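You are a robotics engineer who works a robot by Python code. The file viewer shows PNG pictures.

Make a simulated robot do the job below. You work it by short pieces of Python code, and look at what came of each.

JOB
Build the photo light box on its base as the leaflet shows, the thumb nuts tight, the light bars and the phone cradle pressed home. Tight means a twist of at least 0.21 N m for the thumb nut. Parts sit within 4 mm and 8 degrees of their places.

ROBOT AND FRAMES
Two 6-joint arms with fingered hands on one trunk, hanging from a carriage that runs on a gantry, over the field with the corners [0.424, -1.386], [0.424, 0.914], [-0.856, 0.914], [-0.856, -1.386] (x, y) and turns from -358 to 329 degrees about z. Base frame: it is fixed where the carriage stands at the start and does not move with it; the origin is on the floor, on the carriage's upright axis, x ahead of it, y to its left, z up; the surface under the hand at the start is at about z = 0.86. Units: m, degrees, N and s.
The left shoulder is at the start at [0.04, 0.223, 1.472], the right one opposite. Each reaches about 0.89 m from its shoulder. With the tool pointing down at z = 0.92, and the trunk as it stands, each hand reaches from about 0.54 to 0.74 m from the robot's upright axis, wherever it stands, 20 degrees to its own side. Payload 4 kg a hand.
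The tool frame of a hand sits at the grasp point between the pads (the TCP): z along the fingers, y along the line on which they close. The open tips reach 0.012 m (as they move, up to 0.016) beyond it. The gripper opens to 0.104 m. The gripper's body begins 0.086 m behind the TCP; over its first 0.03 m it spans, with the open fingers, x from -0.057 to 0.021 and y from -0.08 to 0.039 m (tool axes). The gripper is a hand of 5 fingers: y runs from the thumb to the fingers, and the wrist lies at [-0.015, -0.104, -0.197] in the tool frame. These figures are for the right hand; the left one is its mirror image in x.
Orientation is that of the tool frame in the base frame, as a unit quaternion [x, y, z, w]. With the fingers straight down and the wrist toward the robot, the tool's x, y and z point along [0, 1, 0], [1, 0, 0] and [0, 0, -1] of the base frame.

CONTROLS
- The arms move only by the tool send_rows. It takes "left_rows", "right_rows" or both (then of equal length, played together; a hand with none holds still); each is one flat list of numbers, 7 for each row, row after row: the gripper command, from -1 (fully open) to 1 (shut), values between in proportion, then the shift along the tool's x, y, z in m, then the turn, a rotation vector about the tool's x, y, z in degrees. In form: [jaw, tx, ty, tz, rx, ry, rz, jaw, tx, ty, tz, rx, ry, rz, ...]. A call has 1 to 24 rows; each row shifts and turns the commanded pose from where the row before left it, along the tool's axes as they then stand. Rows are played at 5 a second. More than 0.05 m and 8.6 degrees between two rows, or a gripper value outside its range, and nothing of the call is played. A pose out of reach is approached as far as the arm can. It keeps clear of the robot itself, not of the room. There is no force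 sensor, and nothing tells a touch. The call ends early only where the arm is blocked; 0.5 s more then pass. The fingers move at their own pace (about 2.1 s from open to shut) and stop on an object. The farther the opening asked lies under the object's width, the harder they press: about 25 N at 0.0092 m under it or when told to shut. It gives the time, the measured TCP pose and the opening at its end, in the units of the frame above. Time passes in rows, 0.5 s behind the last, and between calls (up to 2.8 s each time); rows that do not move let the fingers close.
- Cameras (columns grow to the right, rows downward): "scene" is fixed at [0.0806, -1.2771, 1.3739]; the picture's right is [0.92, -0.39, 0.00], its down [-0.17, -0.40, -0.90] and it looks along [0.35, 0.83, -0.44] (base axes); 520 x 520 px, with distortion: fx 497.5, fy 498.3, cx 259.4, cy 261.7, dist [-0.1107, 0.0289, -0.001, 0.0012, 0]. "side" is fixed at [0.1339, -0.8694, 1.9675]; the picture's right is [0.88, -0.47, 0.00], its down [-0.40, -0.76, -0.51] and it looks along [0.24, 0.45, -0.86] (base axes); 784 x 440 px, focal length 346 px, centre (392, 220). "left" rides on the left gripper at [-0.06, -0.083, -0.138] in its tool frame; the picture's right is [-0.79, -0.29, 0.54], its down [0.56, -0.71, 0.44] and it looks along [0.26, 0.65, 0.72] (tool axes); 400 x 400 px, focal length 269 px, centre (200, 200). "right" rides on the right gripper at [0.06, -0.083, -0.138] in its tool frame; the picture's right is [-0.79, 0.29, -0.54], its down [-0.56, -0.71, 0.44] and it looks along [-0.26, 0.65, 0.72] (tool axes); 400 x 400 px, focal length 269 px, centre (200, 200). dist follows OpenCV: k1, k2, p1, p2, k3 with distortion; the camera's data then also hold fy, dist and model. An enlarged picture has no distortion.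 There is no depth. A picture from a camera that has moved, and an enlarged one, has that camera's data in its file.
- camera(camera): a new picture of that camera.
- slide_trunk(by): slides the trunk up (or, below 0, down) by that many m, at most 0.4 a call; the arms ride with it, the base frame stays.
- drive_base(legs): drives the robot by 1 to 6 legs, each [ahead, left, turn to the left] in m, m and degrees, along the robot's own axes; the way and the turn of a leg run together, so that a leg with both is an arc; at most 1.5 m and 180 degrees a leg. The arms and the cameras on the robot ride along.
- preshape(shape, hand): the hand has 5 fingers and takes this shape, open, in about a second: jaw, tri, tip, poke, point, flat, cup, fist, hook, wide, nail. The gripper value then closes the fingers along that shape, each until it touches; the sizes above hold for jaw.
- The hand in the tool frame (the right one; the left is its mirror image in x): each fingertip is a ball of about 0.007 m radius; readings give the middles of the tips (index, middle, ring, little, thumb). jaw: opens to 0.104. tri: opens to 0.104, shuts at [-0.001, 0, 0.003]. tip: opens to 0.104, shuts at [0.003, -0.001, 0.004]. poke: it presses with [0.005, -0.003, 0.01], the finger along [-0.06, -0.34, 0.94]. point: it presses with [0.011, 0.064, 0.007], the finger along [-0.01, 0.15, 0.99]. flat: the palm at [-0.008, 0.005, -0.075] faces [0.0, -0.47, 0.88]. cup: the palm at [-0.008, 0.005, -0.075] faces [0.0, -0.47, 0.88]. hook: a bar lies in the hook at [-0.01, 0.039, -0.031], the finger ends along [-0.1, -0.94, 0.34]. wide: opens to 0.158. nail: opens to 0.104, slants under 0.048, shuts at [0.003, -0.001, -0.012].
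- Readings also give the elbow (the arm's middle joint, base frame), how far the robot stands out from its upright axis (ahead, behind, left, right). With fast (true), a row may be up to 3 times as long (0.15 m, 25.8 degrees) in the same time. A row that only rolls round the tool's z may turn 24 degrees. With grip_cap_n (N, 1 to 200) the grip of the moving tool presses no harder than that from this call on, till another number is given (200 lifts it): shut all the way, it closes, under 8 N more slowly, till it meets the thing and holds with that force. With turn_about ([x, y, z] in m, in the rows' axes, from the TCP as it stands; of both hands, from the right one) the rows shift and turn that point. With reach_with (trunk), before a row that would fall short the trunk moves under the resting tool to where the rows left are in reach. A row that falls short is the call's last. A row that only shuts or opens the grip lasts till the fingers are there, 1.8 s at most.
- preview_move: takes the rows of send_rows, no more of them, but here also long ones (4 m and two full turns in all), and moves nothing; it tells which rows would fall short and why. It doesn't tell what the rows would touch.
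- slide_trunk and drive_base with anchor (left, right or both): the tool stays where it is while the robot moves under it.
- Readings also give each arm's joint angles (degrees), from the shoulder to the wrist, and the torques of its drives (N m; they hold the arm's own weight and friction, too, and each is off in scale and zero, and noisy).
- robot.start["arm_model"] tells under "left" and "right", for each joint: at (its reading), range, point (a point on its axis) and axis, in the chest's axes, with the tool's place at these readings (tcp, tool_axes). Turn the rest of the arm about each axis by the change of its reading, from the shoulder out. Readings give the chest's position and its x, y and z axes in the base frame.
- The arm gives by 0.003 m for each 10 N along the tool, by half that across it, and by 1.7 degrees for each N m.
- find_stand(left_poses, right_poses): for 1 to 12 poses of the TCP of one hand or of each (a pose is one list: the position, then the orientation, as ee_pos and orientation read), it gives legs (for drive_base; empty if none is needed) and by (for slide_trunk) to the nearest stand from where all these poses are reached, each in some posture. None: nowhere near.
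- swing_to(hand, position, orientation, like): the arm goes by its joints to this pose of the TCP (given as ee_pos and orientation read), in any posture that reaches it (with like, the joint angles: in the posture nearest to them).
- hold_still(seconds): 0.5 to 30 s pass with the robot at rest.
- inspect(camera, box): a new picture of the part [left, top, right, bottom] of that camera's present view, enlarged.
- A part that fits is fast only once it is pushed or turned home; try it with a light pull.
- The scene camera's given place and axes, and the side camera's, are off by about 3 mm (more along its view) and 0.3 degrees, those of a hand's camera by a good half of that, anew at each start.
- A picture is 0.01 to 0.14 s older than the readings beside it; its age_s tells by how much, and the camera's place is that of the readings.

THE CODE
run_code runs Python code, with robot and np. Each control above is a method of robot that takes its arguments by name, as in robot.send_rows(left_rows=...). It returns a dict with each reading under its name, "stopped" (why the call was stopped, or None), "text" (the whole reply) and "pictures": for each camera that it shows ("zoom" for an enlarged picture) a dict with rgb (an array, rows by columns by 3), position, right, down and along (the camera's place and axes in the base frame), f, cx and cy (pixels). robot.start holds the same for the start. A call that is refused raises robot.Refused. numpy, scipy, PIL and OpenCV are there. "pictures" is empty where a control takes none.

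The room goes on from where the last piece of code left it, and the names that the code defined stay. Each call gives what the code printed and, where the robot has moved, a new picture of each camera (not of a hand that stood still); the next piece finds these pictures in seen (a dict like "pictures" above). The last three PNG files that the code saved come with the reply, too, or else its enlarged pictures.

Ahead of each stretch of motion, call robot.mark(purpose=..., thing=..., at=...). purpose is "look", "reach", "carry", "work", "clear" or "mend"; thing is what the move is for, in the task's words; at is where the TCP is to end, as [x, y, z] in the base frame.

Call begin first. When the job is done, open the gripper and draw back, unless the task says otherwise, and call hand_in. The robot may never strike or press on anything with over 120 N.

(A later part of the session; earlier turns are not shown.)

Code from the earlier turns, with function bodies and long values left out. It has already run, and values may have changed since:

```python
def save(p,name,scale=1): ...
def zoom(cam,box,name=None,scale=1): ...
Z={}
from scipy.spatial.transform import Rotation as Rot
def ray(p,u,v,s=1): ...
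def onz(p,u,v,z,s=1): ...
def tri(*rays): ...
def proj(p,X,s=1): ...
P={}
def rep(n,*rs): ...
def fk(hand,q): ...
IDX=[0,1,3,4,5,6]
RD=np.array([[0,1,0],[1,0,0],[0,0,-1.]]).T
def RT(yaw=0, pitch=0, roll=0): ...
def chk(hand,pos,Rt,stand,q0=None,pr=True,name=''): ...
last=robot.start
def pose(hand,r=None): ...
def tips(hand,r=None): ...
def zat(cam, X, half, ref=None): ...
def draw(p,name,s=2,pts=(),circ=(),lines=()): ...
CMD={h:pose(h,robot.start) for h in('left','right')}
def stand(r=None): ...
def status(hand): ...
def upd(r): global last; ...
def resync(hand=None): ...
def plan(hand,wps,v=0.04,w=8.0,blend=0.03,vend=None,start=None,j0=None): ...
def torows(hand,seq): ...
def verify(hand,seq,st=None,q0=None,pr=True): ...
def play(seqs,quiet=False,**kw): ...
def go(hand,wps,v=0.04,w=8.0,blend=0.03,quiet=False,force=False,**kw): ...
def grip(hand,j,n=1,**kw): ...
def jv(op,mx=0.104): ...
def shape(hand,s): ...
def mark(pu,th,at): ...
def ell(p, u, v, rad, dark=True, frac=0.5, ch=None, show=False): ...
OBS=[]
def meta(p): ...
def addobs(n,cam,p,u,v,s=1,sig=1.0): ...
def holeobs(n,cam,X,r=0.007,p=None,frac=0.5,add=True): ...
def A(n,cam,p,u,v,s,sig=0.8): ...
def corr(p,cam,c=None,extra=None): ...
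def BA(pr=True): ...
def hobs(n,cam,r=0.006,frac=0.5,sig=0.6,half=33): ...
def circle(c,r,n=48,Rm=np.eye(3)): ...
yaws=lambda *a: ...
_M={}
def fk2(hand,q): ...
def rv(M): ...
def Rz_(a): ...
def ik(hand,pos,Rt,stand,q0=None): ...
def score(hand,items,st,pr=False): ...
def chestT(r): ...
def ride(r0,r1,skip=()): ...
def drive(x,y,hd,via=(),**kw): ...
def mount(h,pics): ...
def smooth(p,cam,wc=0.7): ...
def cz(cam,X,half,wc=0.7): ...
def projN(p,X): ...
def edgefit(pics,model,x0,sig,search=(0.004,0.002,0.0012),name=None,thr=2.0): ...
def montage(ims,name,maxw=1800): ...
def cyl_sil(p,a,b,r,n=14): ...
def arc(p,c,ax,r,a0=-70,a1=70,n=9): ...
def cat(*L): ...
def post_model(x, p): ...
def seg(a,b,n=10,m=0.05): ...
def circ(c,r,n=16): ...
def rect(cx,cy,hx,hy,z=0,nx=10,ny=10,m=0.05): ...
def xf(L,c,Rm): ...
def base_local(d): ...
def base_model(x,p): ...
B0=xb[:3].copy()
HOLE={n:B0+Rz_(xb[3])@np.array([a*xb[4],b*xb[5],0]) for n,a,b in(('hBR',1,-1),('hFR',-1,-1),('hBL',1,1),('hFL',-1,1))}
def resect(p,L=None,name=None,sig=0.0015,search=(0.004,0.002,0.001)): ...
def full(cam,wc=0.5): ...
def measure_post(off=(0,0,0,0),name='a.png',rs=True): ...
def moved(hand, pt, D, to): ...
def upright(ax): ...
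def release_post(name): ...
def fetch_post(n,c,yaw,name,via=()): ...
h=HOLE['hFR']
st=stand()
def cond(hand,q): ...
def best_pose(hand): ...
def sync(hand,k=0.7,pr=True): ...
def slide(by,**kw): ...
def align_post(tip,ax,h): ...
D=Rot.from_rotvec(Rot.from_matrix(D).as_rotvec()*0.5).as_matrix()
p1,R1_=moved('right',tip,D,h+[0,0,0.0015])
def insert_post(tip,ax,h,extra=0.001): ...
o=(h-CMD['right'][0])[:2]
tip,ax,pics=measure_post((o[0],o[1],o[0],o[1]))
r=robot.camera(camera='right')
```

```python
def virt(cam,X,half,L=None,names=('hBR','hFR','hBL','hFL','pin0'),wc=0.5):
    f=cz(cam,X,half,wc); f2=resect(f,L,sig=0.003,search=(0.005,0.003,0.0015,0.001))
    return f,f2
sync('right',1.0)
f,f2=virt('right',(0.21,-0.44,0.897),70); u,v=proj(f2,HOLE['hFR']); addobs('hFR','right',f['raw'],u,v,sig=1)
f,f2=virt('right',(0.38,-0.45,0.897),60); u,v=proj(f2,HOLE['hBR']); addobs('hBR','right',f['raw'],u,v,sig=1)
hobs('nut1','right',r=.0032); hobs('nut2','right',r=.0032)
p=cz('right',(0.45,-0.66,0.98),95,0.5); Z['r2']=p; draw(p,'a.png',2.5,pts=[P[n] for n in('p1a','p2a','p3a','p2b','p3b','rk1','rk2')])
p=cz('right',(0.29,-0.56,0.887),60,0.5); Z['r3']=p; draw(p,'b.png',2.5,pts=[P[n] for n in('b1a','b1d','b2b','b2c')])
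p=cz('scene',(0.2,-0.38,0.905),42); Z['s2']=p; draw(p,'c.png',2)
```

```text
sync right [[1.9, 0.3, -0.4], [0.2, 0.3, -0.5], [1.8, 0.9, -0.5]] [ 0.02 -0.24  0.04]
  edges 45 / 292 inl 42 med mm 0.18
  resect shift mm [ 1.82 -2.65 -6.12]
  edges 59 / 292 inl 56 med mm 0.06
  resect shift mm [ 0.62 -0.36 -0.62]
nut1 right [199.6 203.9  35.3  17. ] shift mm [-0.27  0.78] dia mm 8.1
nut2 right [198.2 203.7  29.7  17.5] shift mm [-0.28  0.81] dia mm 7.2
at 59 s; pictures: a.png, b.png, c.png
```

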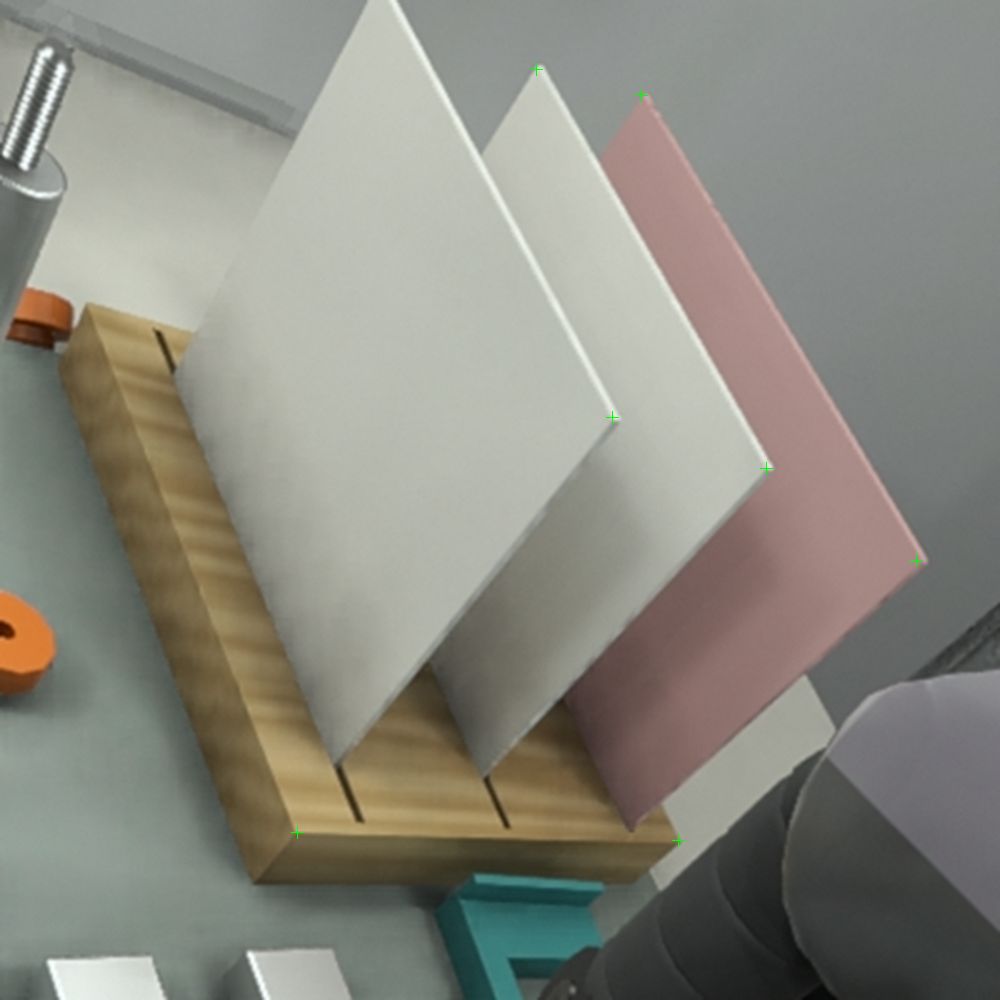

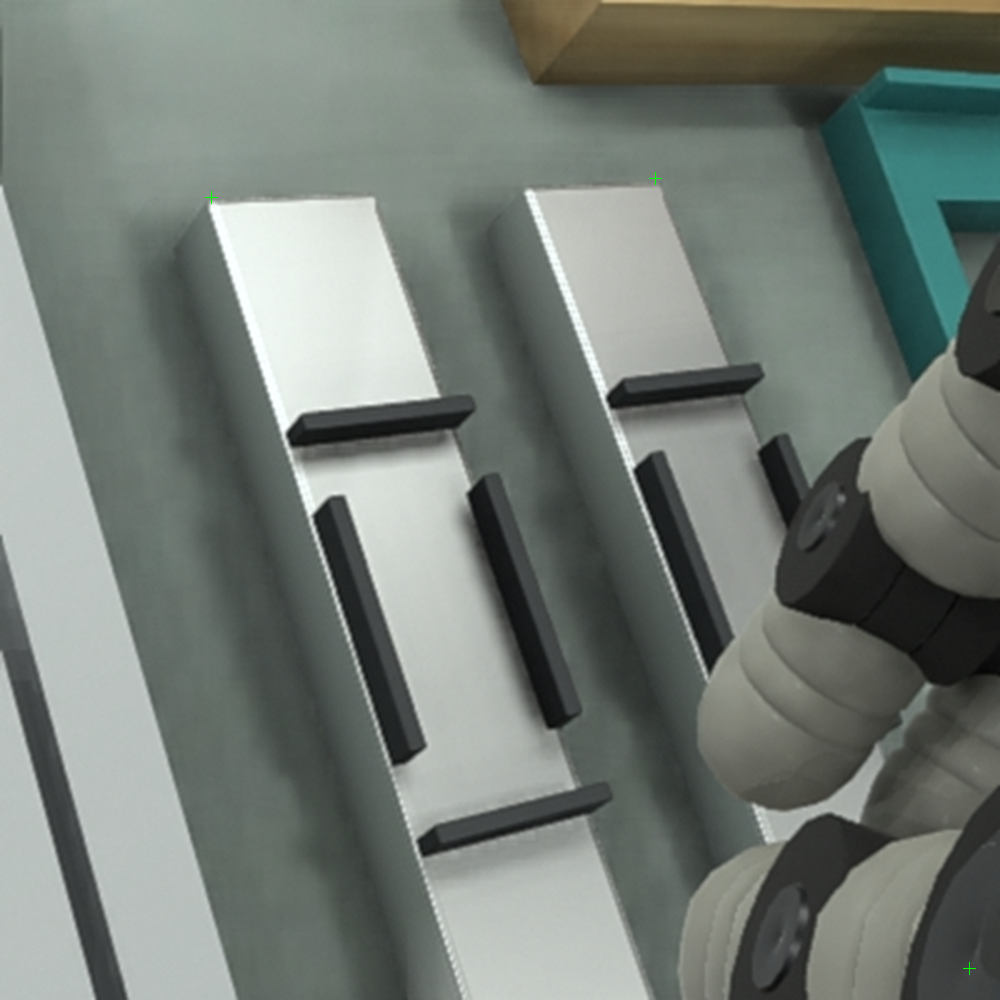

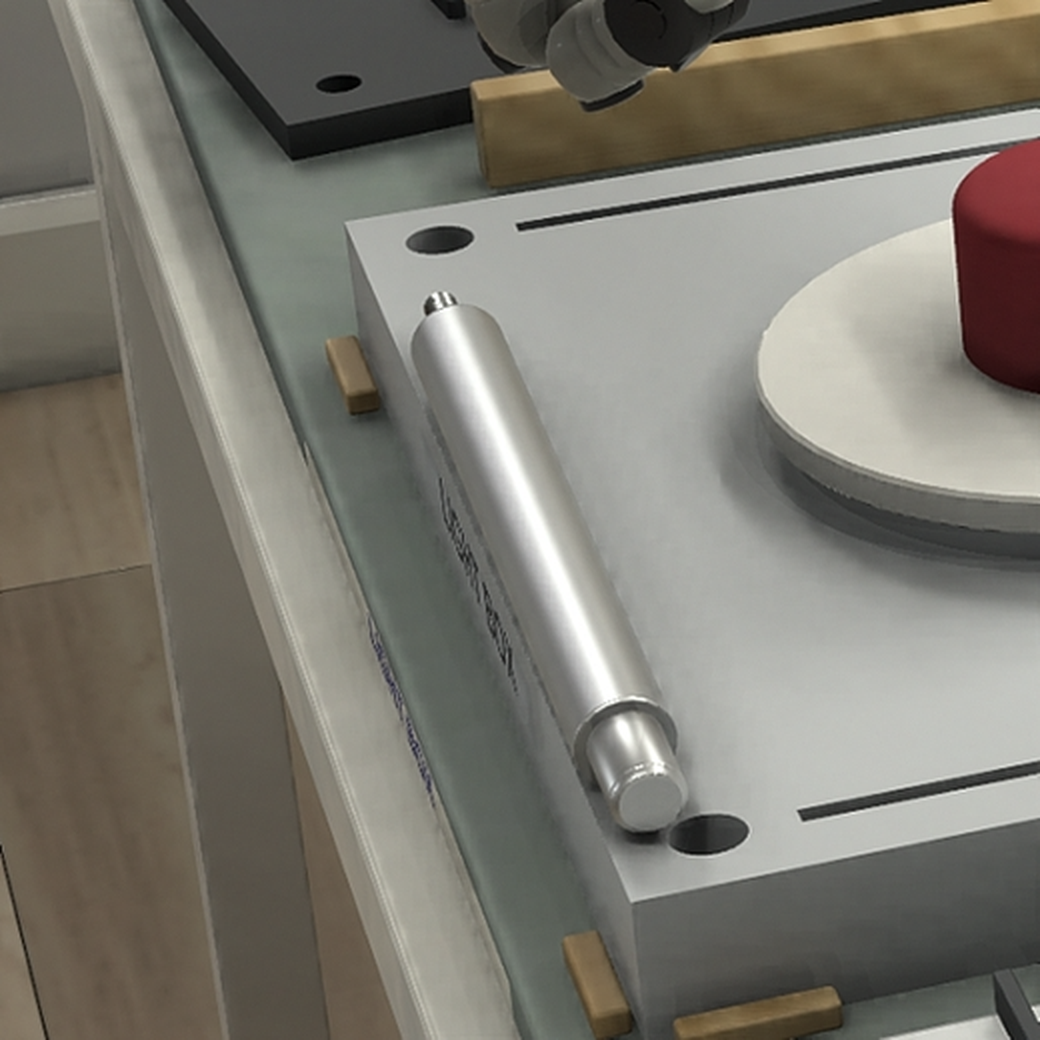

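```python
OBS[:]=[o for o in OBS if not(o[0]=='hFR' and o[1]=='right' and o[5]==1)]
A('rk1','right',Z['r2']['raw'],297,833,2.5,1.5);A('rk2','right',Z['r2']['raw'],679,842,2.5,1.5)
BA(['hFR'])
zc=B0[2]+0.008
print(onz(Z['s2'],651,798,zc,2),onz(Z['s2'],626,745,zc,2),onz(Z['s2'],440,302,zc,2))
def lying_model(x,p):
    a=np.array([x[0],x[1],zc]); ax=np.array([np.sin(x[2]),np.cos(x[2]),0])
    return cat(cyl_sil(p,a+ax*0.004,a+ax*0.145,0.008,20),arc(p,a,ax,0.008,-100,100,12))
pics=[Z['s2'],cz('right',(0.2,-0.42,0.905),80,0.5)]
xl=edgefit(pics,lying_model,[0.199,-0.461,0],[.005,.005,.05],name='a.png'); print(xl,np.degrees(xl[2]))
RH=lambda yaw: Rz_(yaw)@Rot.from_euler('x',90,degrees=True).as_matrix()@RD
for yw in(-60,-75,-90,-105,-120):
    for z in(0.987,1.03):
        q,e,mg=chk('right',(0.2076,-0.477,z),RH(yw),stand(),name=str(yw)); print('    cond',round(cond('right',q),2))
for yw in (0,):
    q,e,mg=chk('right',(0.199,-0.37,0.908),RT(yw),stand()); print(cond('right',q))
```

```text
scene [-1.9  1.1 -3. ] [ 0.2   0.14 -0.07]
side [ 0.5 -1.1 -3.5] [-0.14  0.12 -0.1 ]
right [-0.4 -0.6  1.7] [ 0.02 -0.   -0.04]
left [-0. -0. -0.] [-0. -0. -0.]
big res []
hFR [ 0.2077 -0.4767  0.8968] [0.9 1.  1.9]
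[ 0.1998 -0.4769  0.9053] [ 0.1996 -0.4595  0.9053] [ 0.201  -0.2912  0.9053]
  edges 51 / 52 inl 35 med mm 0.23
  edges 32 / 52 inl 17 med mm 0.39
[ 0.199  -0.4585  0.0128] 0.7307504494818845
-60       r e=1.194 mg= -12 [  7  41  10 176 -67 -39] elbow [-0.14 -0.26  1.28] wr [-0.03 -0.4   1.02]
    cond 0.0
-60       r e=0.541 mg=  30 [ -5  34  32   6  57 130] elbow [-0.07 -0.22  1.25] wr [-0.02 -0.44  1.03]
    cond 0.09
-75       r e=0.571 mg=  -2 [ 14  28   0   9  66 121] elbow [-0.1  -0.19  1.23] wr [-0.01 -0.39  1.  ]
    cond 0.07
-75       r e=0.072 mg=  33 [ -4  33  35  25  48 110] elbow [-0.06 -0.21  1.25] wr [-0.01 -0.42  1.02]
    cond 0.08
-90       r e=0.185 mg=   3 [ 15  26   5  29  57 103] elbow [-0.09 -0.18  1.23] wr [ 0.01 -0.36  0.98]
    cond 0.06
-90       r e=0.000 mg=  52 [-9 33 54 64 40 74] elbow [-0.16 -0.21  1.24] wr [ 0.01 -0.37  1.01]
    cond 0.11
-105      r e=0.000 mg=  37 [ 3 26 39 70 48 65] elbow [-0.09 -0.18  1.22] wr [ 0.04 -0.33  0.97]
    cond 0.07
-105      r e=0.000 mg=  55 [-10  32  64  93  46  46] elbow [-0.16 -0.21  1.24] wr [ 0.04 -0.33  1.01]
    cond 0.17
-120      r e=0.000 mg=  40 [ 6 24 42 89 55 47] elbow [-0.08 -0.17  1.22] wr [ 0.09 -0.29  0.97]
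    cond 0.1
-120      r e=0.000 mg=  52 [ -5  29  64 105  58  32] elbow [-0.13 -0.2   1.23] wr [ 0.09 -0.29  1.01]
    cond 0.21
          r e=0.000 mg=  58 [ -8  39  70  58 -31 -24] elbow [-0.15 -0.24  1.26] wr [ 0.09 -0.38  1.11]
0.18636060248300013
at 59 s; pictures: a.png
```

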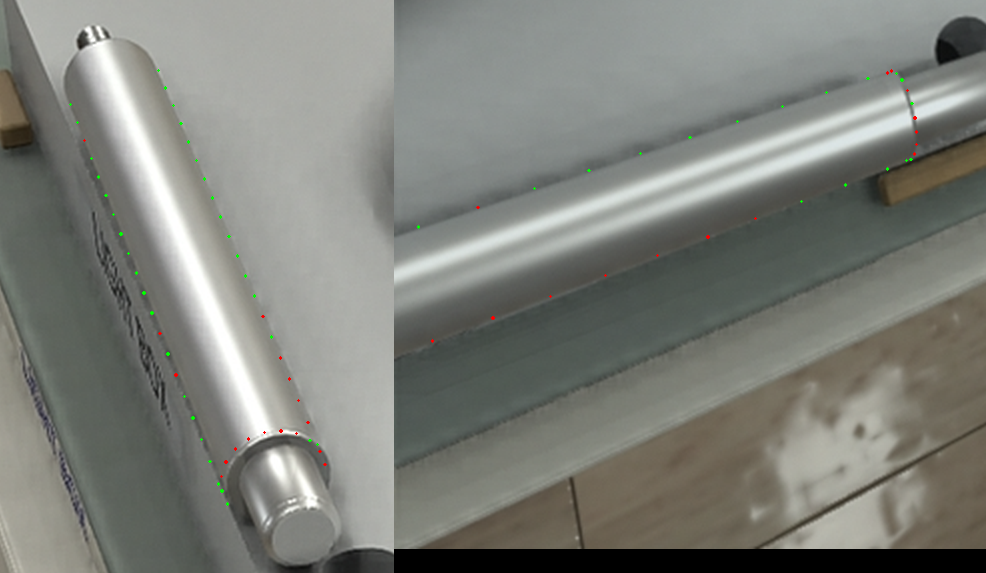

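```python
axl=np.array([np.sin(xl[2]),np.cos(xl[2]),0]); gl=np.array([xl[0],xl[1],zc])+axl*0.090
Rg=RT(-np.degrees(xl[2])); print(gl)
def trace(hand,seq,st=None,q0=None,every=1):
    q=np.array(last[hand+'_joint angles']) if q0 is None else q0
    for i,(p,Rm,j) in enumerate(seq):
        q,e,pts=ik(hand,p,Rm,st or stand(),q); rg=_M[hand][7]; mg=min(min(q[k]-rg[k,0],rg[k,1]-q[k]) for k in IDX)
        if i%every==0 or i==len(seq)-1: print(i,np.round(p,3),np.round(q[IDX]).astype(int),'e%.2f mg%.0f c%.2f'%(e,mg,cond(hand,q)),'elb',np.round(pts[3],2),'wr',np.round(pts[5],2))
    return q
q0=ik('right',gl,Rg,stand())[0]
h=HOLE['hFL']
for zc_ in(1.53,1.42):
  for yw in(0,-20):
    seq=plan('right',[(gl+[0.005,0,0.06],),((0.215,-0.30,1.04),Rot.from_euler('x',50,degrees=True).as_matrix()@RT(0)),((h[0],h[1],1.02),RH(yw)),((h[0],h[1],0.987),RH(yw))],start=(gl,Rg))
    print(zc_,yw); trace('right',seq,(st[0],st[1],st[2],zc_),q0,4)
```

```text
[ 0.2001 -0.3685  0.9053]
1.53 0
0 [ 0.202 -0.369  0.925] [-11  41  75  55 -32 -17] e0.00 mg55 c0.20 elb [-0.16 -0.25  1.27] wr [ 0.1  -0.38  1.12]
4 [ 0.21  -0.337  1.   ] [-12  54  78  95 -41 -24] e0.00 mg54 c0.21 elb [-0.15 -0.31  1.33] wr [ 0.1  -0.43  1.18]
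8 [ 0.213 -0.294  1.034] [  2  51  55 122 -68 -35] e0.00 mg42 c0.17 elb [-0.1  -0.29  1.31] wr [ 0.11 -0.46  1.14]
12 [ 0.209 -0.255  1.022] [  7  40  38 139 -93 -27] e0.65 mg22 c0.12 elb [-0.01 -0.24  1.29] wr [ 0.09 -0.41  1.04]
14 [ 0.208 -0.247  0.987] [  5  36  38 144 -97 -23] e1.13 mg18 c0.13 elb [-0.02 -0.22  1.27] wr [ 0.08 -0.37  1.01]
1.53 -20
0 [ 0.202 -0.369  0.924] [-11  41  75  55 -32 -17] e0.00 mg55 c0.20 elb [-0.16 -0.25  1.27] wr [ 0.1  -0.38  1.12]
4 [ 0.209 -0.338  0.998] [-13  54  79  94 -41 -23] e0.00 mg53 c0.21 elb [-0.15 -0.31  1.33] wr [ 0.1  -0.43  1.18]
8 [ 0.214 -0.296  1.033] [ -1  52  58 122 -65 -35] e0.00 mg42 c0.18 elb [-0.11 -0.3   1.32] wr [ 0.11 -0.46  1.14]
12 [ 0.21  -0.262  1.026] [  7  43  33 142 -78 -40] e0.00 mg22 c0.09 elb [-0.08 -0.26  1.28] wr [ 0.06 -0.43  1.05]
15 [ 0.208 -0.247  0.987] [ 14  35  12 146 -90 -42] e0.60 mg10 c0.02 elb [-0.1  -0.23  1.25] wr [ 0.03 -0.35  0.99]
1.42 0
0 [ 0.202 -0.369  0.925] [-27  60  96  49 -30  13] e0.00 mg39 c0.18 elb [-0.19 -0.32  1.25] wr [ 0.1  -0.38  1.12]
4 [ 0.21  -0.337  1.   ] [-57  92  89  19  20  86] e0.00 mg9 c0.05 elb [-0.11 -0.37  1.4 ] wr [ 0.1  -0.43  1.18]
8 [ 0.213 -0.294  1.034] [-80 110  80  53  61  85] e0.28 mg-14 c0.17 elb [-0.02 -0.35  1.41] wr [ 0.11 -0.46  1.14]
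12 [ 0.209 -0.255  1.022] [-115  132   60   85  106   97] e0.98 mg-49 c0.18 elb [ 0.06 -0.28  1.3 ] wr [ 0.1  -0.45  1.03]
14 [ 0.208 -0.247  0.987] [-134  140   40  103  113  108] e1.35 mg-68 c0.09 elb [ 0.03 -0.25  1.22] wr [ 0.1  -0.44  0.97]
1.42 -20
0 [ 0.202 -0.369  0.924] [-27  60  96  49 -30  12] e0.00 mg39 c0.18 elb [-0.19 -0.32  1.25] wr [ 0.1  -0.38  1.12]
4 [ 0.209 -0.338  0.998] [-57  91  89  19  19  86] e0.00 mg9 c0.05 elb [-0.12 -0.37  1.4 ] wr [ 0.1  -0.43  1.18]
8 [ 0.214 -0.296  1.033] [-77 107  82  51  57  84] e0.22 mg-11 c0.16 elb [-0.03 -0.35  1.41] wr [ 0.11 -0.46  1.14]
12 [ 0.21  -0.262  1.026] [-103  124   81   87   93   84] e0.74 mg-37 c0.21 elb [ 0.04 -0.31  1.35] wr [ 0.06 -0.43  1.05]
15 [ 0.208 -0.247  0.987] [-121  139   69  110  110   93] e1.11 mg-55 c0.21 elb [ 0.07 -0.25  1.26] wr [ 0.04 -0.4   0.97]
at 59 s; pictures: none, as the robot has not moved
```

```python
def pathscore(hand,seq,s,q0=None):
    q=q0; wm=999;wc=9
    for i,(p,Rm,j) in enumerate(seq):
        q,e,pts=ik(hand,p,Rm,s,q); rg=_M[hand][7]; mg=min(min(q[k]-rg[k,0],rg[k,1]-q[k]) for k in IDX)
        if e>0.01 or mg<0: return -1,0,0
        wm=min(wm,mg); wc=min(wc,cond(hand,q))
    return min(wm/100,wc),wm,wc
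h=HOLE['hFR']; res=[]
for yw in(15,0,-20,-40):
    seq=plan('right',[((0.205,-0.43,1.04),Rot.from_euler('x',50,degrees=True).as_matrix()@RT(0)),((h[0],h[1],1.02),RH(yw)),((h[0],h[1],0.987),RH(yw))],start=(gl+[0,0,0.06],Rg),w=16)
    for x in(-0.12,-0.2,-0.28,-0.36):
        for y in(-0.05,-0.13,-0.21,-0.29):
            for z in(1.53,1.47,1.40):
                res.append((np.round(pathscore('right',seq,(x,y,0,z)),2).tolist(),yw,x,y,z))
res.sort(reverse=True)
for r_ in res[:14]: print(r_)
print([r_ for r_ in res if r_[4]==1.53][:4])
```

```text
([0.2, 23.47, 0.2], -20, -0.36, -0.13, 1.4)
([0.19, 23.27, 0.19], 0, -0.28, -0.13, 1.4)
([0.18, 19.1, 0.18], -20, -0.28, -0.13, 1.47)
([0.15, 14.74, 0.21], -20, -0.28, -0.13, 1.4)
([0.14, 23.29, 0.14], 0, -0.2, -0.13, 1.47)
([0.13, 13.44, 0.13], 15, -0.2, -0.13, 1.4)
([0.13, 13.4, 0.13], 0, -0.2, -0.13, 1.4)
([0.12, 11.76, 0.21], -20, -0.28, -0.05, 1.4)
([0.11, 13.27, 0.11], -20, -0.2, -0.13, 1.53)
([0.11, 11.47, 0.14], -20, -0.36, -0.21, 1.47)
([0.11, 11.32, 0.11], -40, -0.36, -0.21, 1.47)
([0.1, 14.44, 0.1], -40, -0.36, -0.13, 1.4)
([0.1, 10.5, 0.11], -20, -0.28, -0.21, 1.53)
([0.1, 9.65, 0.2], -20, -0.36, -0.21, 1.4)
[([0.11, 13.27, 0.11], -20, -0.2, -0.13, 1.53), ([0.1, 10.5, 0.11], -20, -0.28, -0.21, 1.53), ([0.08, 7.56, 0.21], -20, -0.2, -0.21, 1.53), ([0.07, 7.34, 0.08], -40, -0.36, -0.21, 1.53)]
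at 59 s; pictures: none, as the robot has not moved
```

```python
gl=np.array([xl[0],xl[1],zc])+axl*0.098
Rg=RT(-np.degrees(xl[2]),-7); print(Rg[:,2],Rg[:,1])
if Rg[2,1]<0: Rg=RT(-np.degrees(xl[2]),7); print(Rg[:,2],Rg[:,1])
gp=gl-Rg@np.array([0,0,0.003])+[0.0005,0,0]
mark('mend','fallen post',gp)
go('right',[(gp+[0,0,0.032],Rg,jv(0.03))],v=0.03); sync('right')
pics=[cz('scene',gl,42),cz('right',gl,110,0.5)]
x2=edgefit(pics,lying_model,xl,[.005,.005,.05],search=(0.003,0.002,0.001)); print(x2)
montage([draw(pics[0],None,1.7,circ=[(t,.007) for t in tips('right')]+[(t-[0,0,.032],.007) for t in tips('right')[[0,1,4]]]),draw(pics[1],None,2.2,lines=[[gl-axl*0.098,gl+axl*0.052]])],'a.png')
print(tips('right')-[0,0,.032])
```

```text
[ 0.1219 -0.0016 -0.9925] [ 0.9925 -0.0127  0.1219]
verify right rows 7 margin 46.1 err 0.0 min|q6| 22 max step 18 end q [-17.  42.   0.  80.  56. -23. -15.]
right pos [ 0.1992 -0.3599  0.9399] err mm [-1.1  0.6 -0.4] rot err [-0.01  0.27 -0.41] open 0.0287 | stop None t 60.9
  q [-17.6, 42.6, 0.0, 81.1, 54.3, -22.7, -12.6] tq [4.24, 13.38, 0.23, 5.07, -0.61, 0.69, 0.06] chest [-0.1799, 0.196, 1.5308]
sync right [[-1.1, 0.6, -0.4], [-2.5, -0.5, 1.4], [-1.2, -0.5, 1.7]] [-0.1   0.24 -0.41]
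  edges 51 / 52 inl 45 med mm 0.11
  edges 38 / 52 inl 33 med mm 0.11
[ 0.1996 -0.4601  0.008 ]
[[ 0.2216 -0.3539  0.906 ]
 [ 0.2214 -0.3699  0.9068]
 [ 0.1849 -0.386   0.9614]
 [ 0.1828 -0.4021  0.9678]
 [ 0.1767 -0.3609  0.9023]]
at 61 s; pictures: scene, right, side, a.png
```

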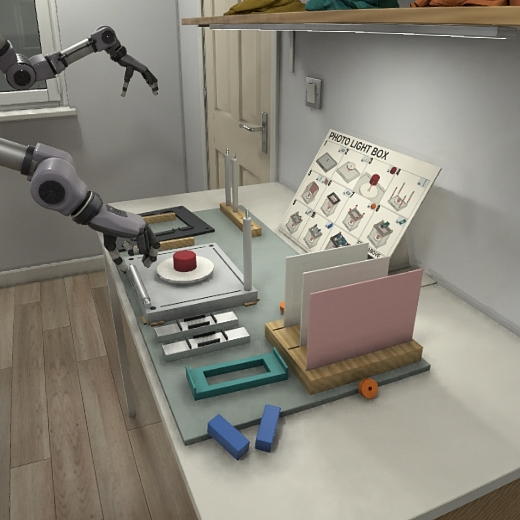

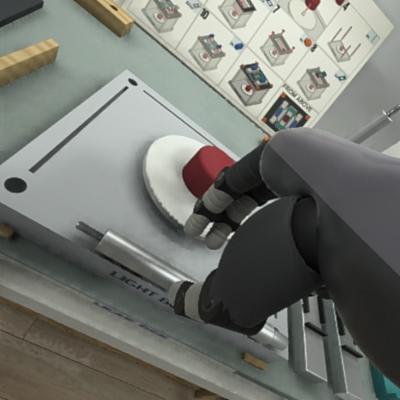

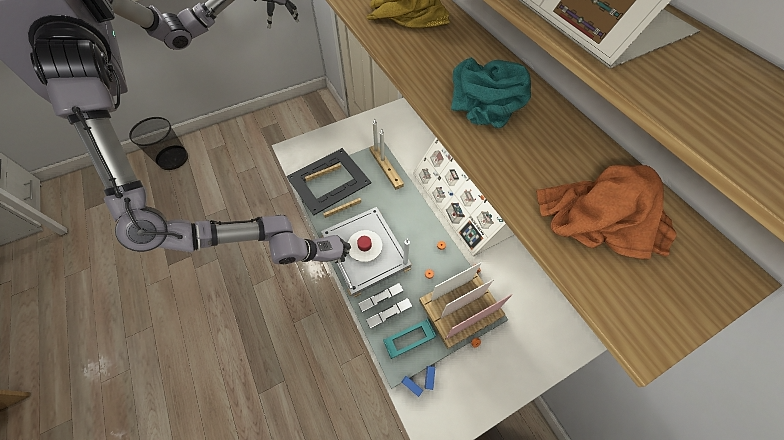

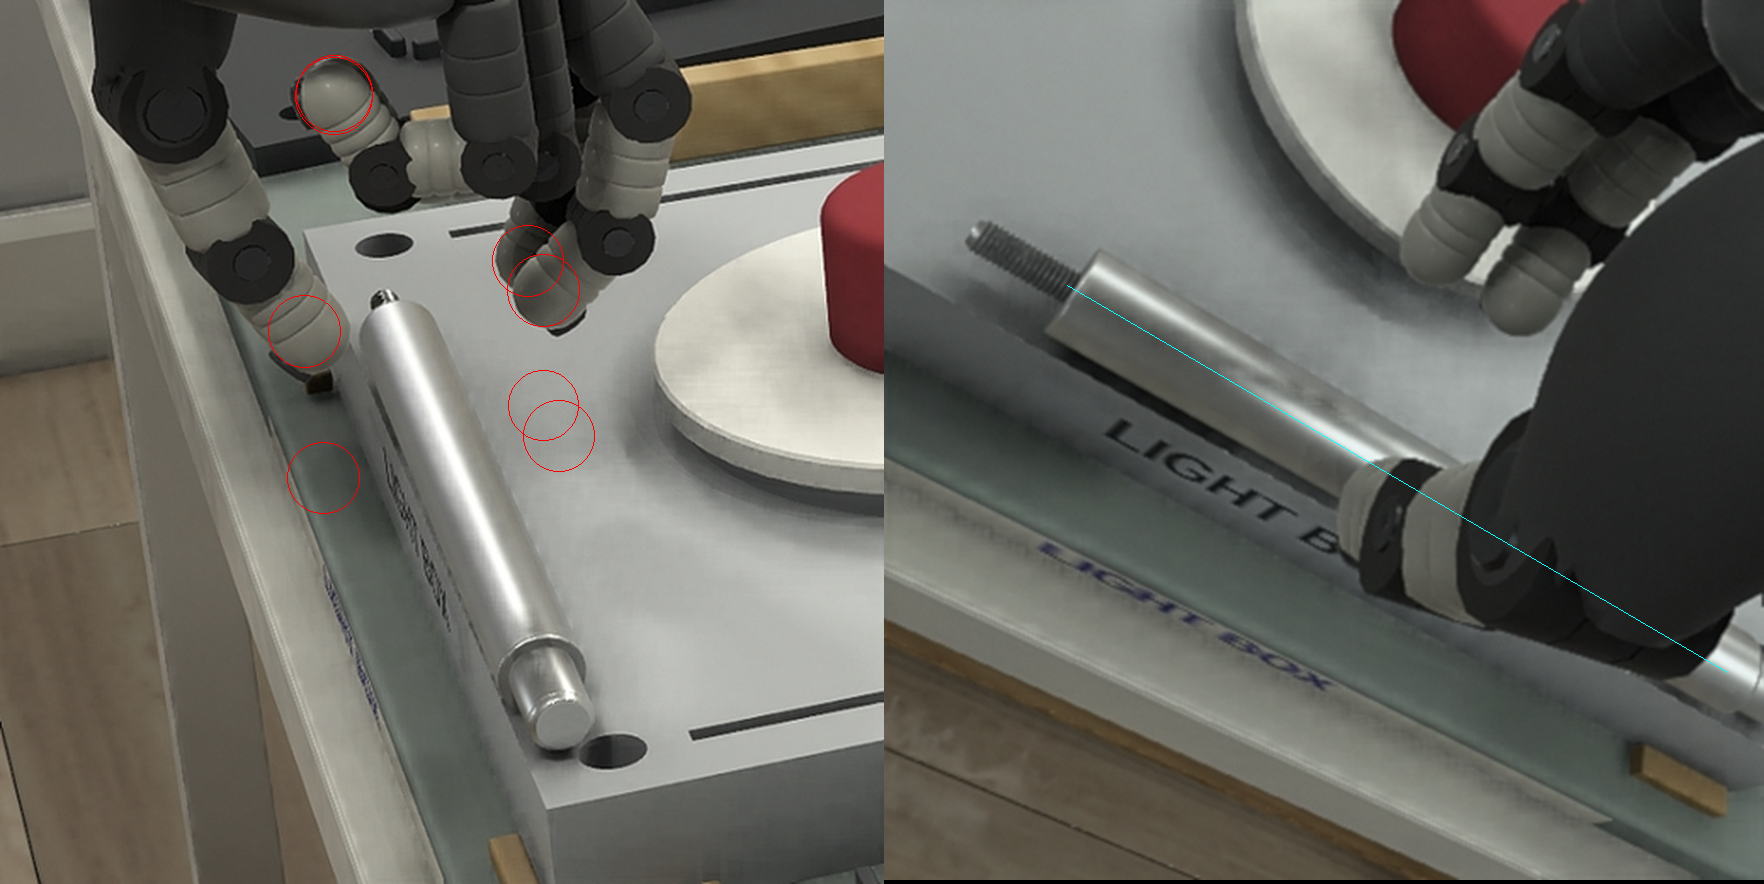

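```python
gp2=gp+[0.0008,0,0.0]
go('right',[(gp2,Rg,jv(0.028))],v=0.01)
p=cz('scene',gl,42); im1=draw(p,None,1.7,circ=[(t,.007) for t in tips('right')[[0,1,4]]]); print(tips('right')); im1.save('a.png')
```

```text
verify right rows 5 margin 49.4 err 0.0 min|q6| 23 max step 3 end q [-12.  39.   0.  73.  63. -23. -27.]
right pos [ 0.2009 -0.3598  0.9071] err mm [-0.2  0.7 -1.2] rot err [0.04 0.19 0.08] open 0.028 | stop None t 62.4
  q [-12.1, 38.9, 0.0, 72.8, 62.8, -22.9, -26.7] tq [4.18, 13.11, 0.24, 5.01, -0.69, 0.61, 0.05] chest [-0.1799, 0.196, 1.5308]
[[ 0.2226 -0.3541  0.9061]
 [ 0.2219 -0.3703  0.9058]
 [ 0.1868 -0.3861  0.9605]
 [ 0.1848 -0.4022  0.9669]
 [ 0.1801 -0.3602  0.9019]]
at 62 s; pictures: scene, right, side, a.png
```

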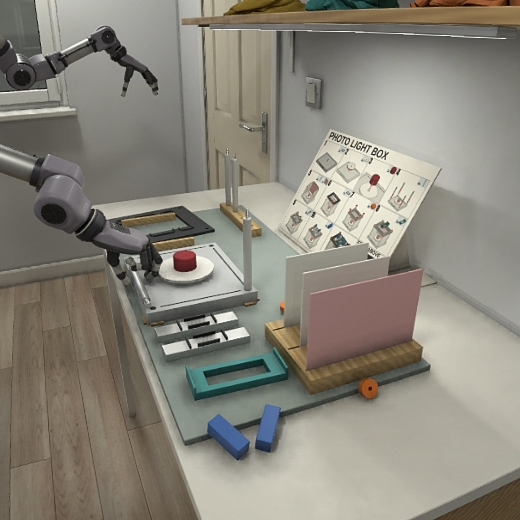

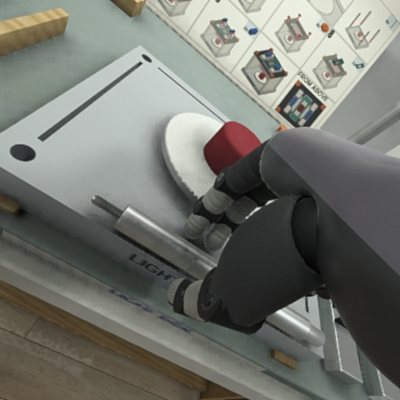

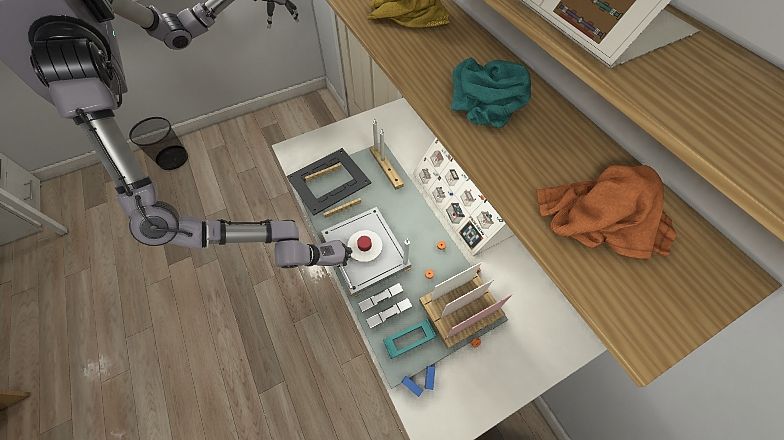

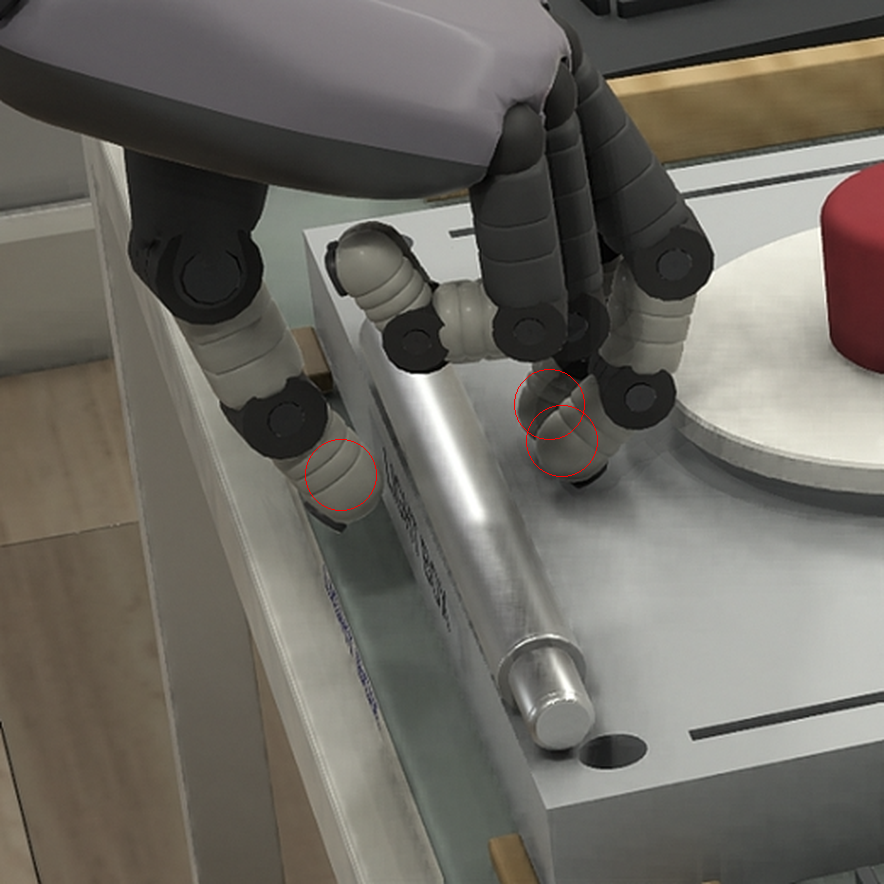

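```python
c=CMD['right'][0]+[0,0,0.0013]
play({'right':[(c,Rg,jv(0.016)),(c,Rg,jv(0.005)),(c,Rg,jv(0.005)),(c,Rg,jv(0.005))]},grip_cap_n=16); print(last['right_fingertips'])
go('right',[(c+[0.006,0,0.012],)],v=0.006); print(last['right_fingertips'])
def free_model(x,p):
    a=x[:3]; ax=Rot.from_rotvec(x[3:6]).apply(AX0)
    return cat(cyl_sil(p,a+ax*0.004,a+ax*0.145,0.008,24),arc(p,a,ax,0.008,-80,80,10))
AX0=axl
pics=[cz('scene',gl,42),cz('right',gl,130,0.5)]
x3=edgefit(pics,free_model,[0.2056,-0.460,zc+0.012,0,0,0],[.005,.003,.005,.05,.001,.05],search=(0.006,0.003,0.002,0.001),name='b.png'); print(x3,np.degrees(x3[3:]))
a=x3[:3]; ax=Rot.from_rotvec(x3[3:]).apply(AX0); p_,R_=CMD['right']; print('in tool',R_.T@(a+ax*0.098-p_),R_.T@ax)
montage([draw(pics[0],None,1.7),draw(pics[1],None,2.2)],'a.png')
```

```text
right pos [ 0.2008 -0.3615  0.9087] err mm [-0.3 -1.  -0.9] rot err [-0.04  0.11  0.08] open 0.0116 | stop None t 64.0
  q [-12.2, 39.1, 0.0, 73.0, 62.7, -22.9, -26.4] tq [5.26, 12.91, 0.29, 5.07, -0.61, 0.77, 0.02] chest [-0.1799, 0.196, 1.5308]
[[0.0066, 0.0115, 0.0033], [-0.0097, 0.0116, 0.0021], [-0.0258, -0.0073, -0.0629], [-0.0417, -0.009, -0.068], [-0.0007, -0.0133, 0.0031]]
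verify right rows 4 margin 53.2 err 0.0 min|q6| 23 max step 1 end q [-13.  40.   0.  75.  60. -23. -22.]
right pos [ 0.2066 -0.3609  0.9214] err mm [-0.5 -0.4 -0.2] rot err [0.04 0.19 0.08] open 0.0115 | stop None t 65.3
  q [-12.7, 39.9, 0.0, 75.2, 59.9, -23.7, -22.4] tq [5.13, 13.53, 0.2, 5.02, -0.58, 0.94, -0.03] chest [-0.18, 0.196, 1.5308]
[[0.0066, 0.0115, 0.0033], [-0.0103, 0.0126, 0.0037], [-0.0273, -0.0054, -0.0659], [-0.0433, -0.0056, -0.0709], [-0.0007, -0.0133, 0.0031]]
  edges 52 / 58 inl 43 med mm 0.11
  edges 38 / 58 inl 20 med mm 0.35
[ 0.2066 -0.4594  0.9133  0.0301 -0.     -0.0039] [ 1.7224 -0.     -0.2219]
in tool [-0.0009  0.0004  0.0055] [ 0.9995  0.0075 -0.0294]
at 65 s; pictures: scene, right, side, b.png, a.png
```

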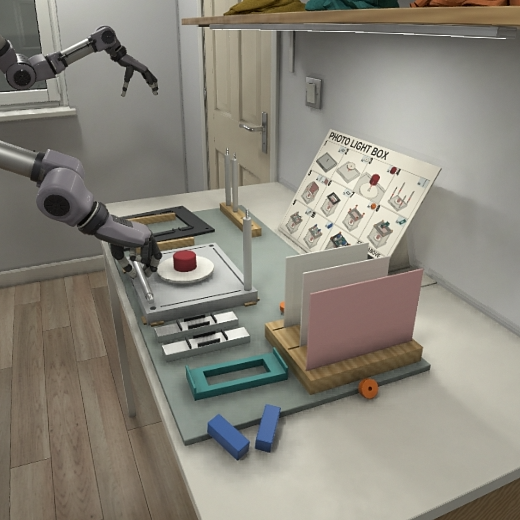

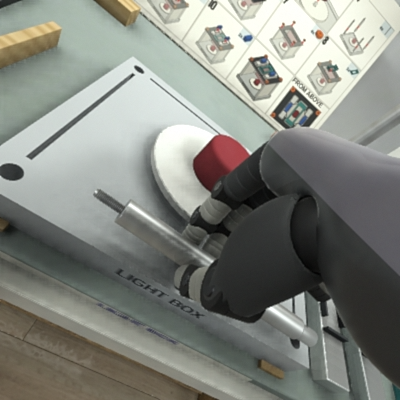

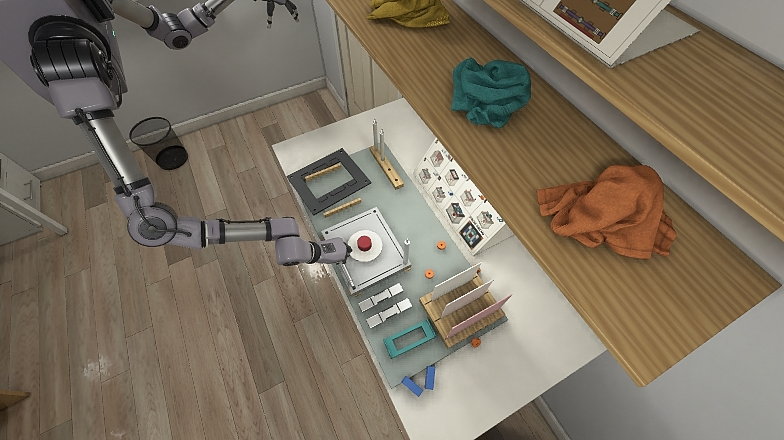

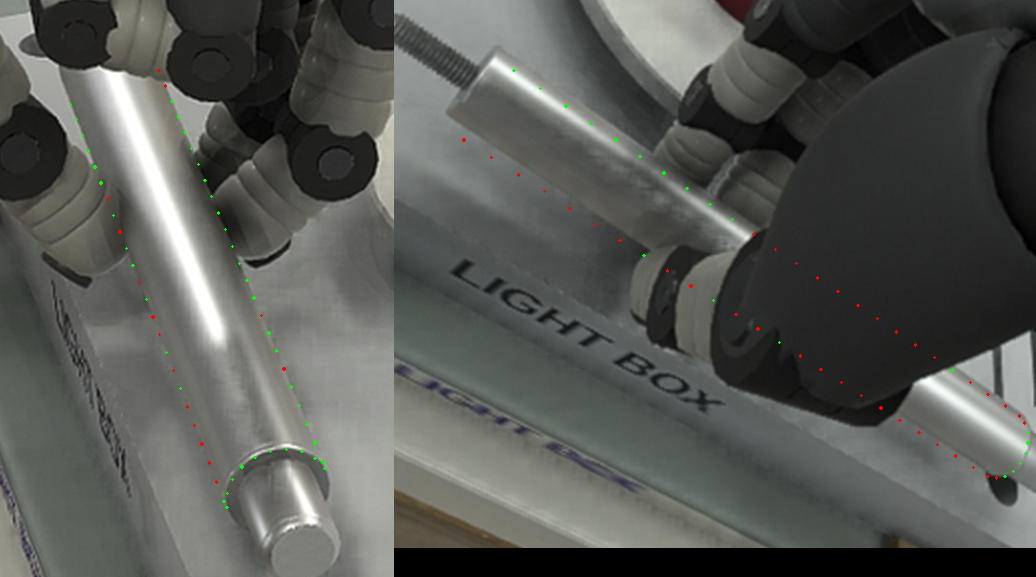

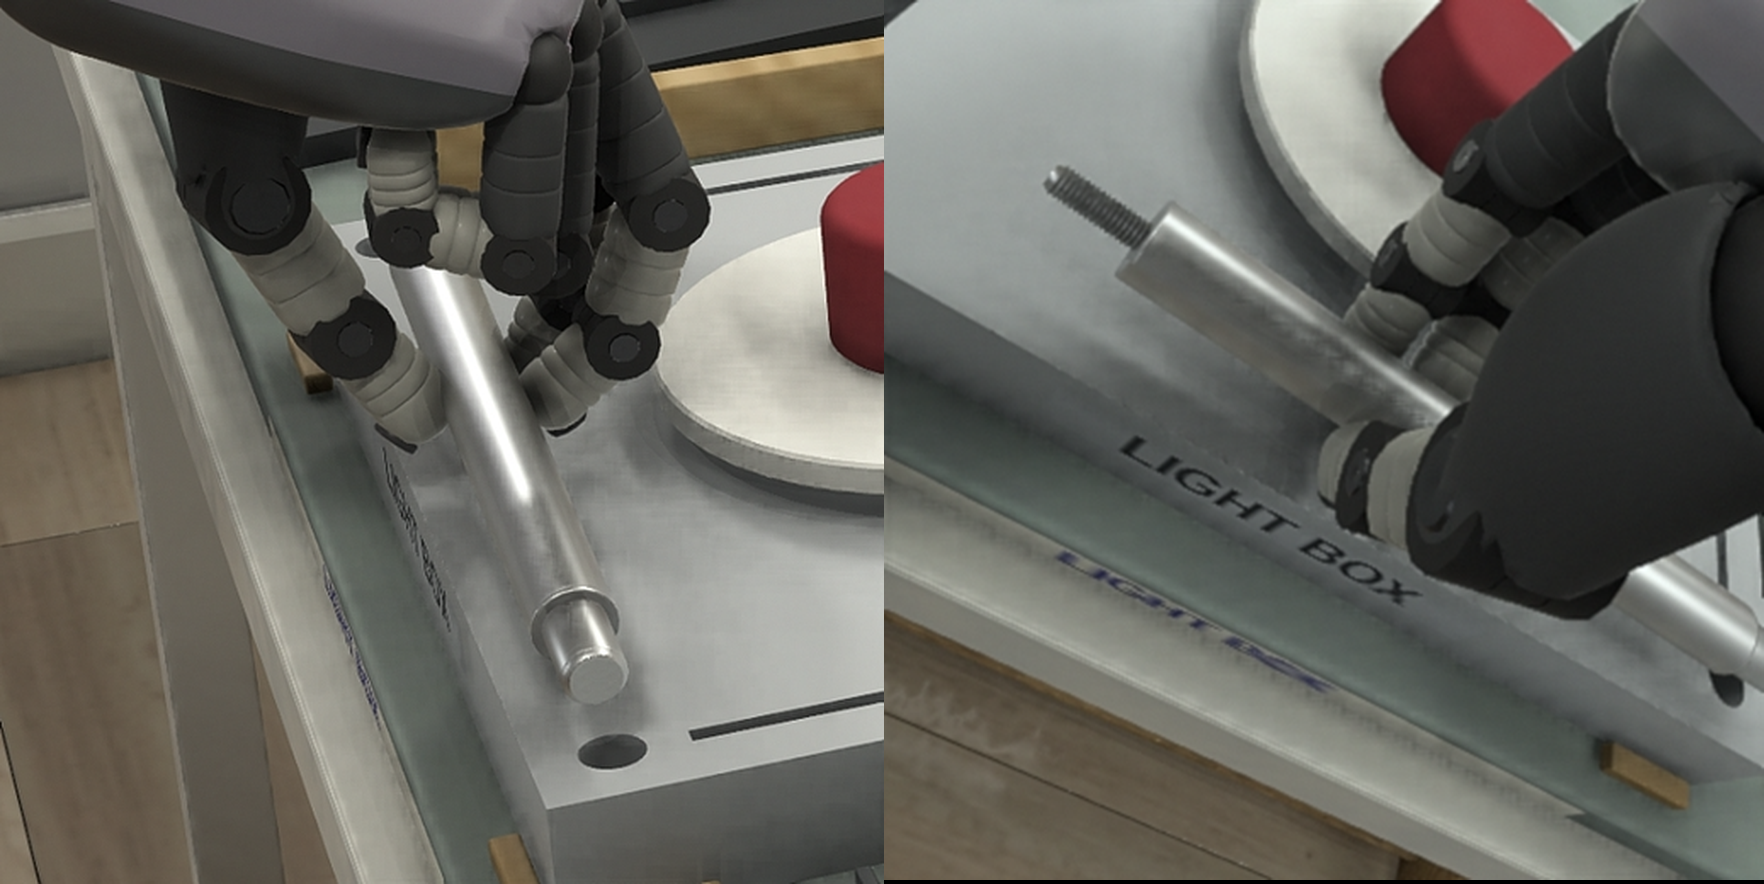

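```python
Rm1=Rot.from_euler('x',15,degrees=True).as_matrix()@RT(0); pm=np.array([0.212,-0.385,0.98])
q=np.array(last['right_joint angles']); s0=np.array(stand()); 
for s in [s0+(np.array([-0.28,-0.13,0,s0[3]])-s0)*t for t in np.linspace(0,1,6)]+[np.array([-0.28,-0.13,0,z]) for z in(1.48,1.44)]:
    q,e,mg=chk('right',pm,Rm1,s,q,name=''); print('   ',round(cond('right',q),2))
for zc_ in(1.47,1.44):
  for yw in(-10,-20):
    seq=plan('right',[((0.21,-0.44,1.035),Rot.from_euler('x',55,degrees=True).as_matrix()@RT(0)),((h[0],h[1],1.028),RH(yw)),((h[0],h[1],0.995),RH(yw))],start=(pm,Rm1))
    print(zc_,yw); trace('right',seq,(-0.28,-0.13,0,zc_),q,4)
```

```text
r e=0.000 mg=  59 [ -7  52  69  89 -42 -31] elbow [-0.13 -0.3   1.32] wr [ 0.11 -0.45  1.17]
    0.2
          r e=0.000 mg=  57 [ -9  46  82  72 -41 -15] elbow [-0.17 -0.34  1.29] wr [ 0.11 -0.45  1.17]
    0.23
          r e=0.000 mg=  55 [ -8  38  89  56 -44  -4] elbow [-0.19 -0.37  1.26] wr [ 0.11 -0.45  1.17]
    0.27
          r e=0.000 mg=  51 [ -6  28  93  42 -50   1] elbow [-0.2  -0.38  1.23] wr [ 0.11 -0.45  1.17]
    0.33
          r e=0.000 mg=  40 [ -2  17  95  31 -54   2] elbow [-0.2  -0.39  1.2 ] wr [ 0.11 -0.45  1.17]
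    0.38
          r e=0.000 mg=  29 [  1   6  93  20 -57   2] elbow [-0.2  -0.39  1.19] wr [ 0.11 -0.45  1.17]
    0.42
          r e=0.000 mg=  30 [  1   7 102  19 -65   5] elbow [-0.2  -0.39  1.14] wr [ 0.11 -0.45  1.17]
    0.42
          r e=0.000 mg=  31 [  2   8 109  19 -72   8] elbow [-0.2 -0.4  1.1] wr [ 0.11 -0.45  1.17]
    0.4
1.47 -10
0 [ 0.212 -0.39   0.985] [  1  11 104  25 -66   8] e0.00 mg34 c0.41 elb [-0.21 -0.42  1.13] wr [ 0.11 -0.47  1.17]
4 [ 0.21  -0.432  1.026] [  0  34  96  79 -54   8] e0.00 mg48 c0.30 elb [-0.21 -0.55  1.19] wr [ 0.11 -0.59  1.14]
8 [ 0.208 -0.464  1.03 ] [  4  38  71 125 -57 -16] e0.00 mg39 c0.25 elb [-0.19 -0.57  1.2 ] wr [ 0.08 -0.65  1.06]
11 [ 0.208 -0.477  0.995] [ 15  32  40 135 -73 -28] e0.00 mg29 c0.12 elb [-0.14 -0.54  1.2 ] wr [ 0.07 -0.65  0.98]
1.47 -20
0 [ 0.212 -0.39   0.985] [  1  11 104  26 -66   8] e0.00 mg34 c0.41 elb [-0.21 -0.42  1.13] wr [ 0.11 -0.47  1.17]
4 [ 0.21  -0.434  1.028] [  0  35  95  82 -54   7] e0.00 mg49 c0.29 elb [-0.21 -0.55  1.19] wr [ 0.11 -0.6   1.14]
8 [ 0.208 -0.464  1.03 ] [ -2  39  77 129 -47 -17] e0.00 mg35 c0.25 elb [-0.22 -0.57  1.2 ] wr [ 0.06 -0.63  1.05]
11 [ 0.208 -0.477  0.995] [  4  33  55 144 -57 -30] e0.00 mg20 c0.20 elb [-0.19 -0.54  1.19] wr [ 0.04 -0.63  0.98]
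1.44 -10
0 [ 0.212 -0.39   0.985] [  1  11 109  25 -71  10] e0.00 mg34 c0.39 elb [-0.2  -0.42  1.1 ] wr [ 0.11 -0.47  1.17]
4 [ 0.21  -0.432  1.026] [ -1  37 101  78 -54  13] e0.00 mg43 c0.30 elb [-0.21 -0.56  1.17] wr [ 0.11 -0.59  1.14]
8 [ 0.208 -0.464  1.03 ] [  1  41  78 126 -53 -11] e0.00 mg38 c0.27 elb [-0.21 -0.58  1.18] wr [ 0.08 -0.65  1.06]
11 [ 0.208 -0.477  0.995] [  8  35  55 137 -66 -22] e0.00 mg27 c0.19 elb [-0.17 -0.55  1.17] wr [ 0.07 -0.65  0.98]
1.44 -20
0 [ 0.212 -0.39   0.985] [  1  12 109  26 -71  10] e0.00 mg35 c0.39 elb [-0.2  -0.42  1.1 ] wr [ 0.11 -0.47  1.17]
4 [ 0.21  -0.434  1.028] [ -1  38 100  81 -53  12] e0.00 mg44 c0.30 elb [-0.21 -0.57  1.17] wr [ 0.11 -0.6   1.14]
8 [ 0.208 -0.464  1.03 ] [ -4  42  84 130 -43 -12] e0.00 mg34 c0.26 elb [-0.23 -0.59  1.18] wr [ 0.06 -0.63  1.05]
11 [ 0.208 -0.477  0.995] [  0  36  66 146 -51 -26] e0.00 mg18 c0.24 elb [-0.21 -0.56  1.16] wr [ 0.04 -0.63  0.98]
at 65 s; pictures: none, as the robot has not moved
```

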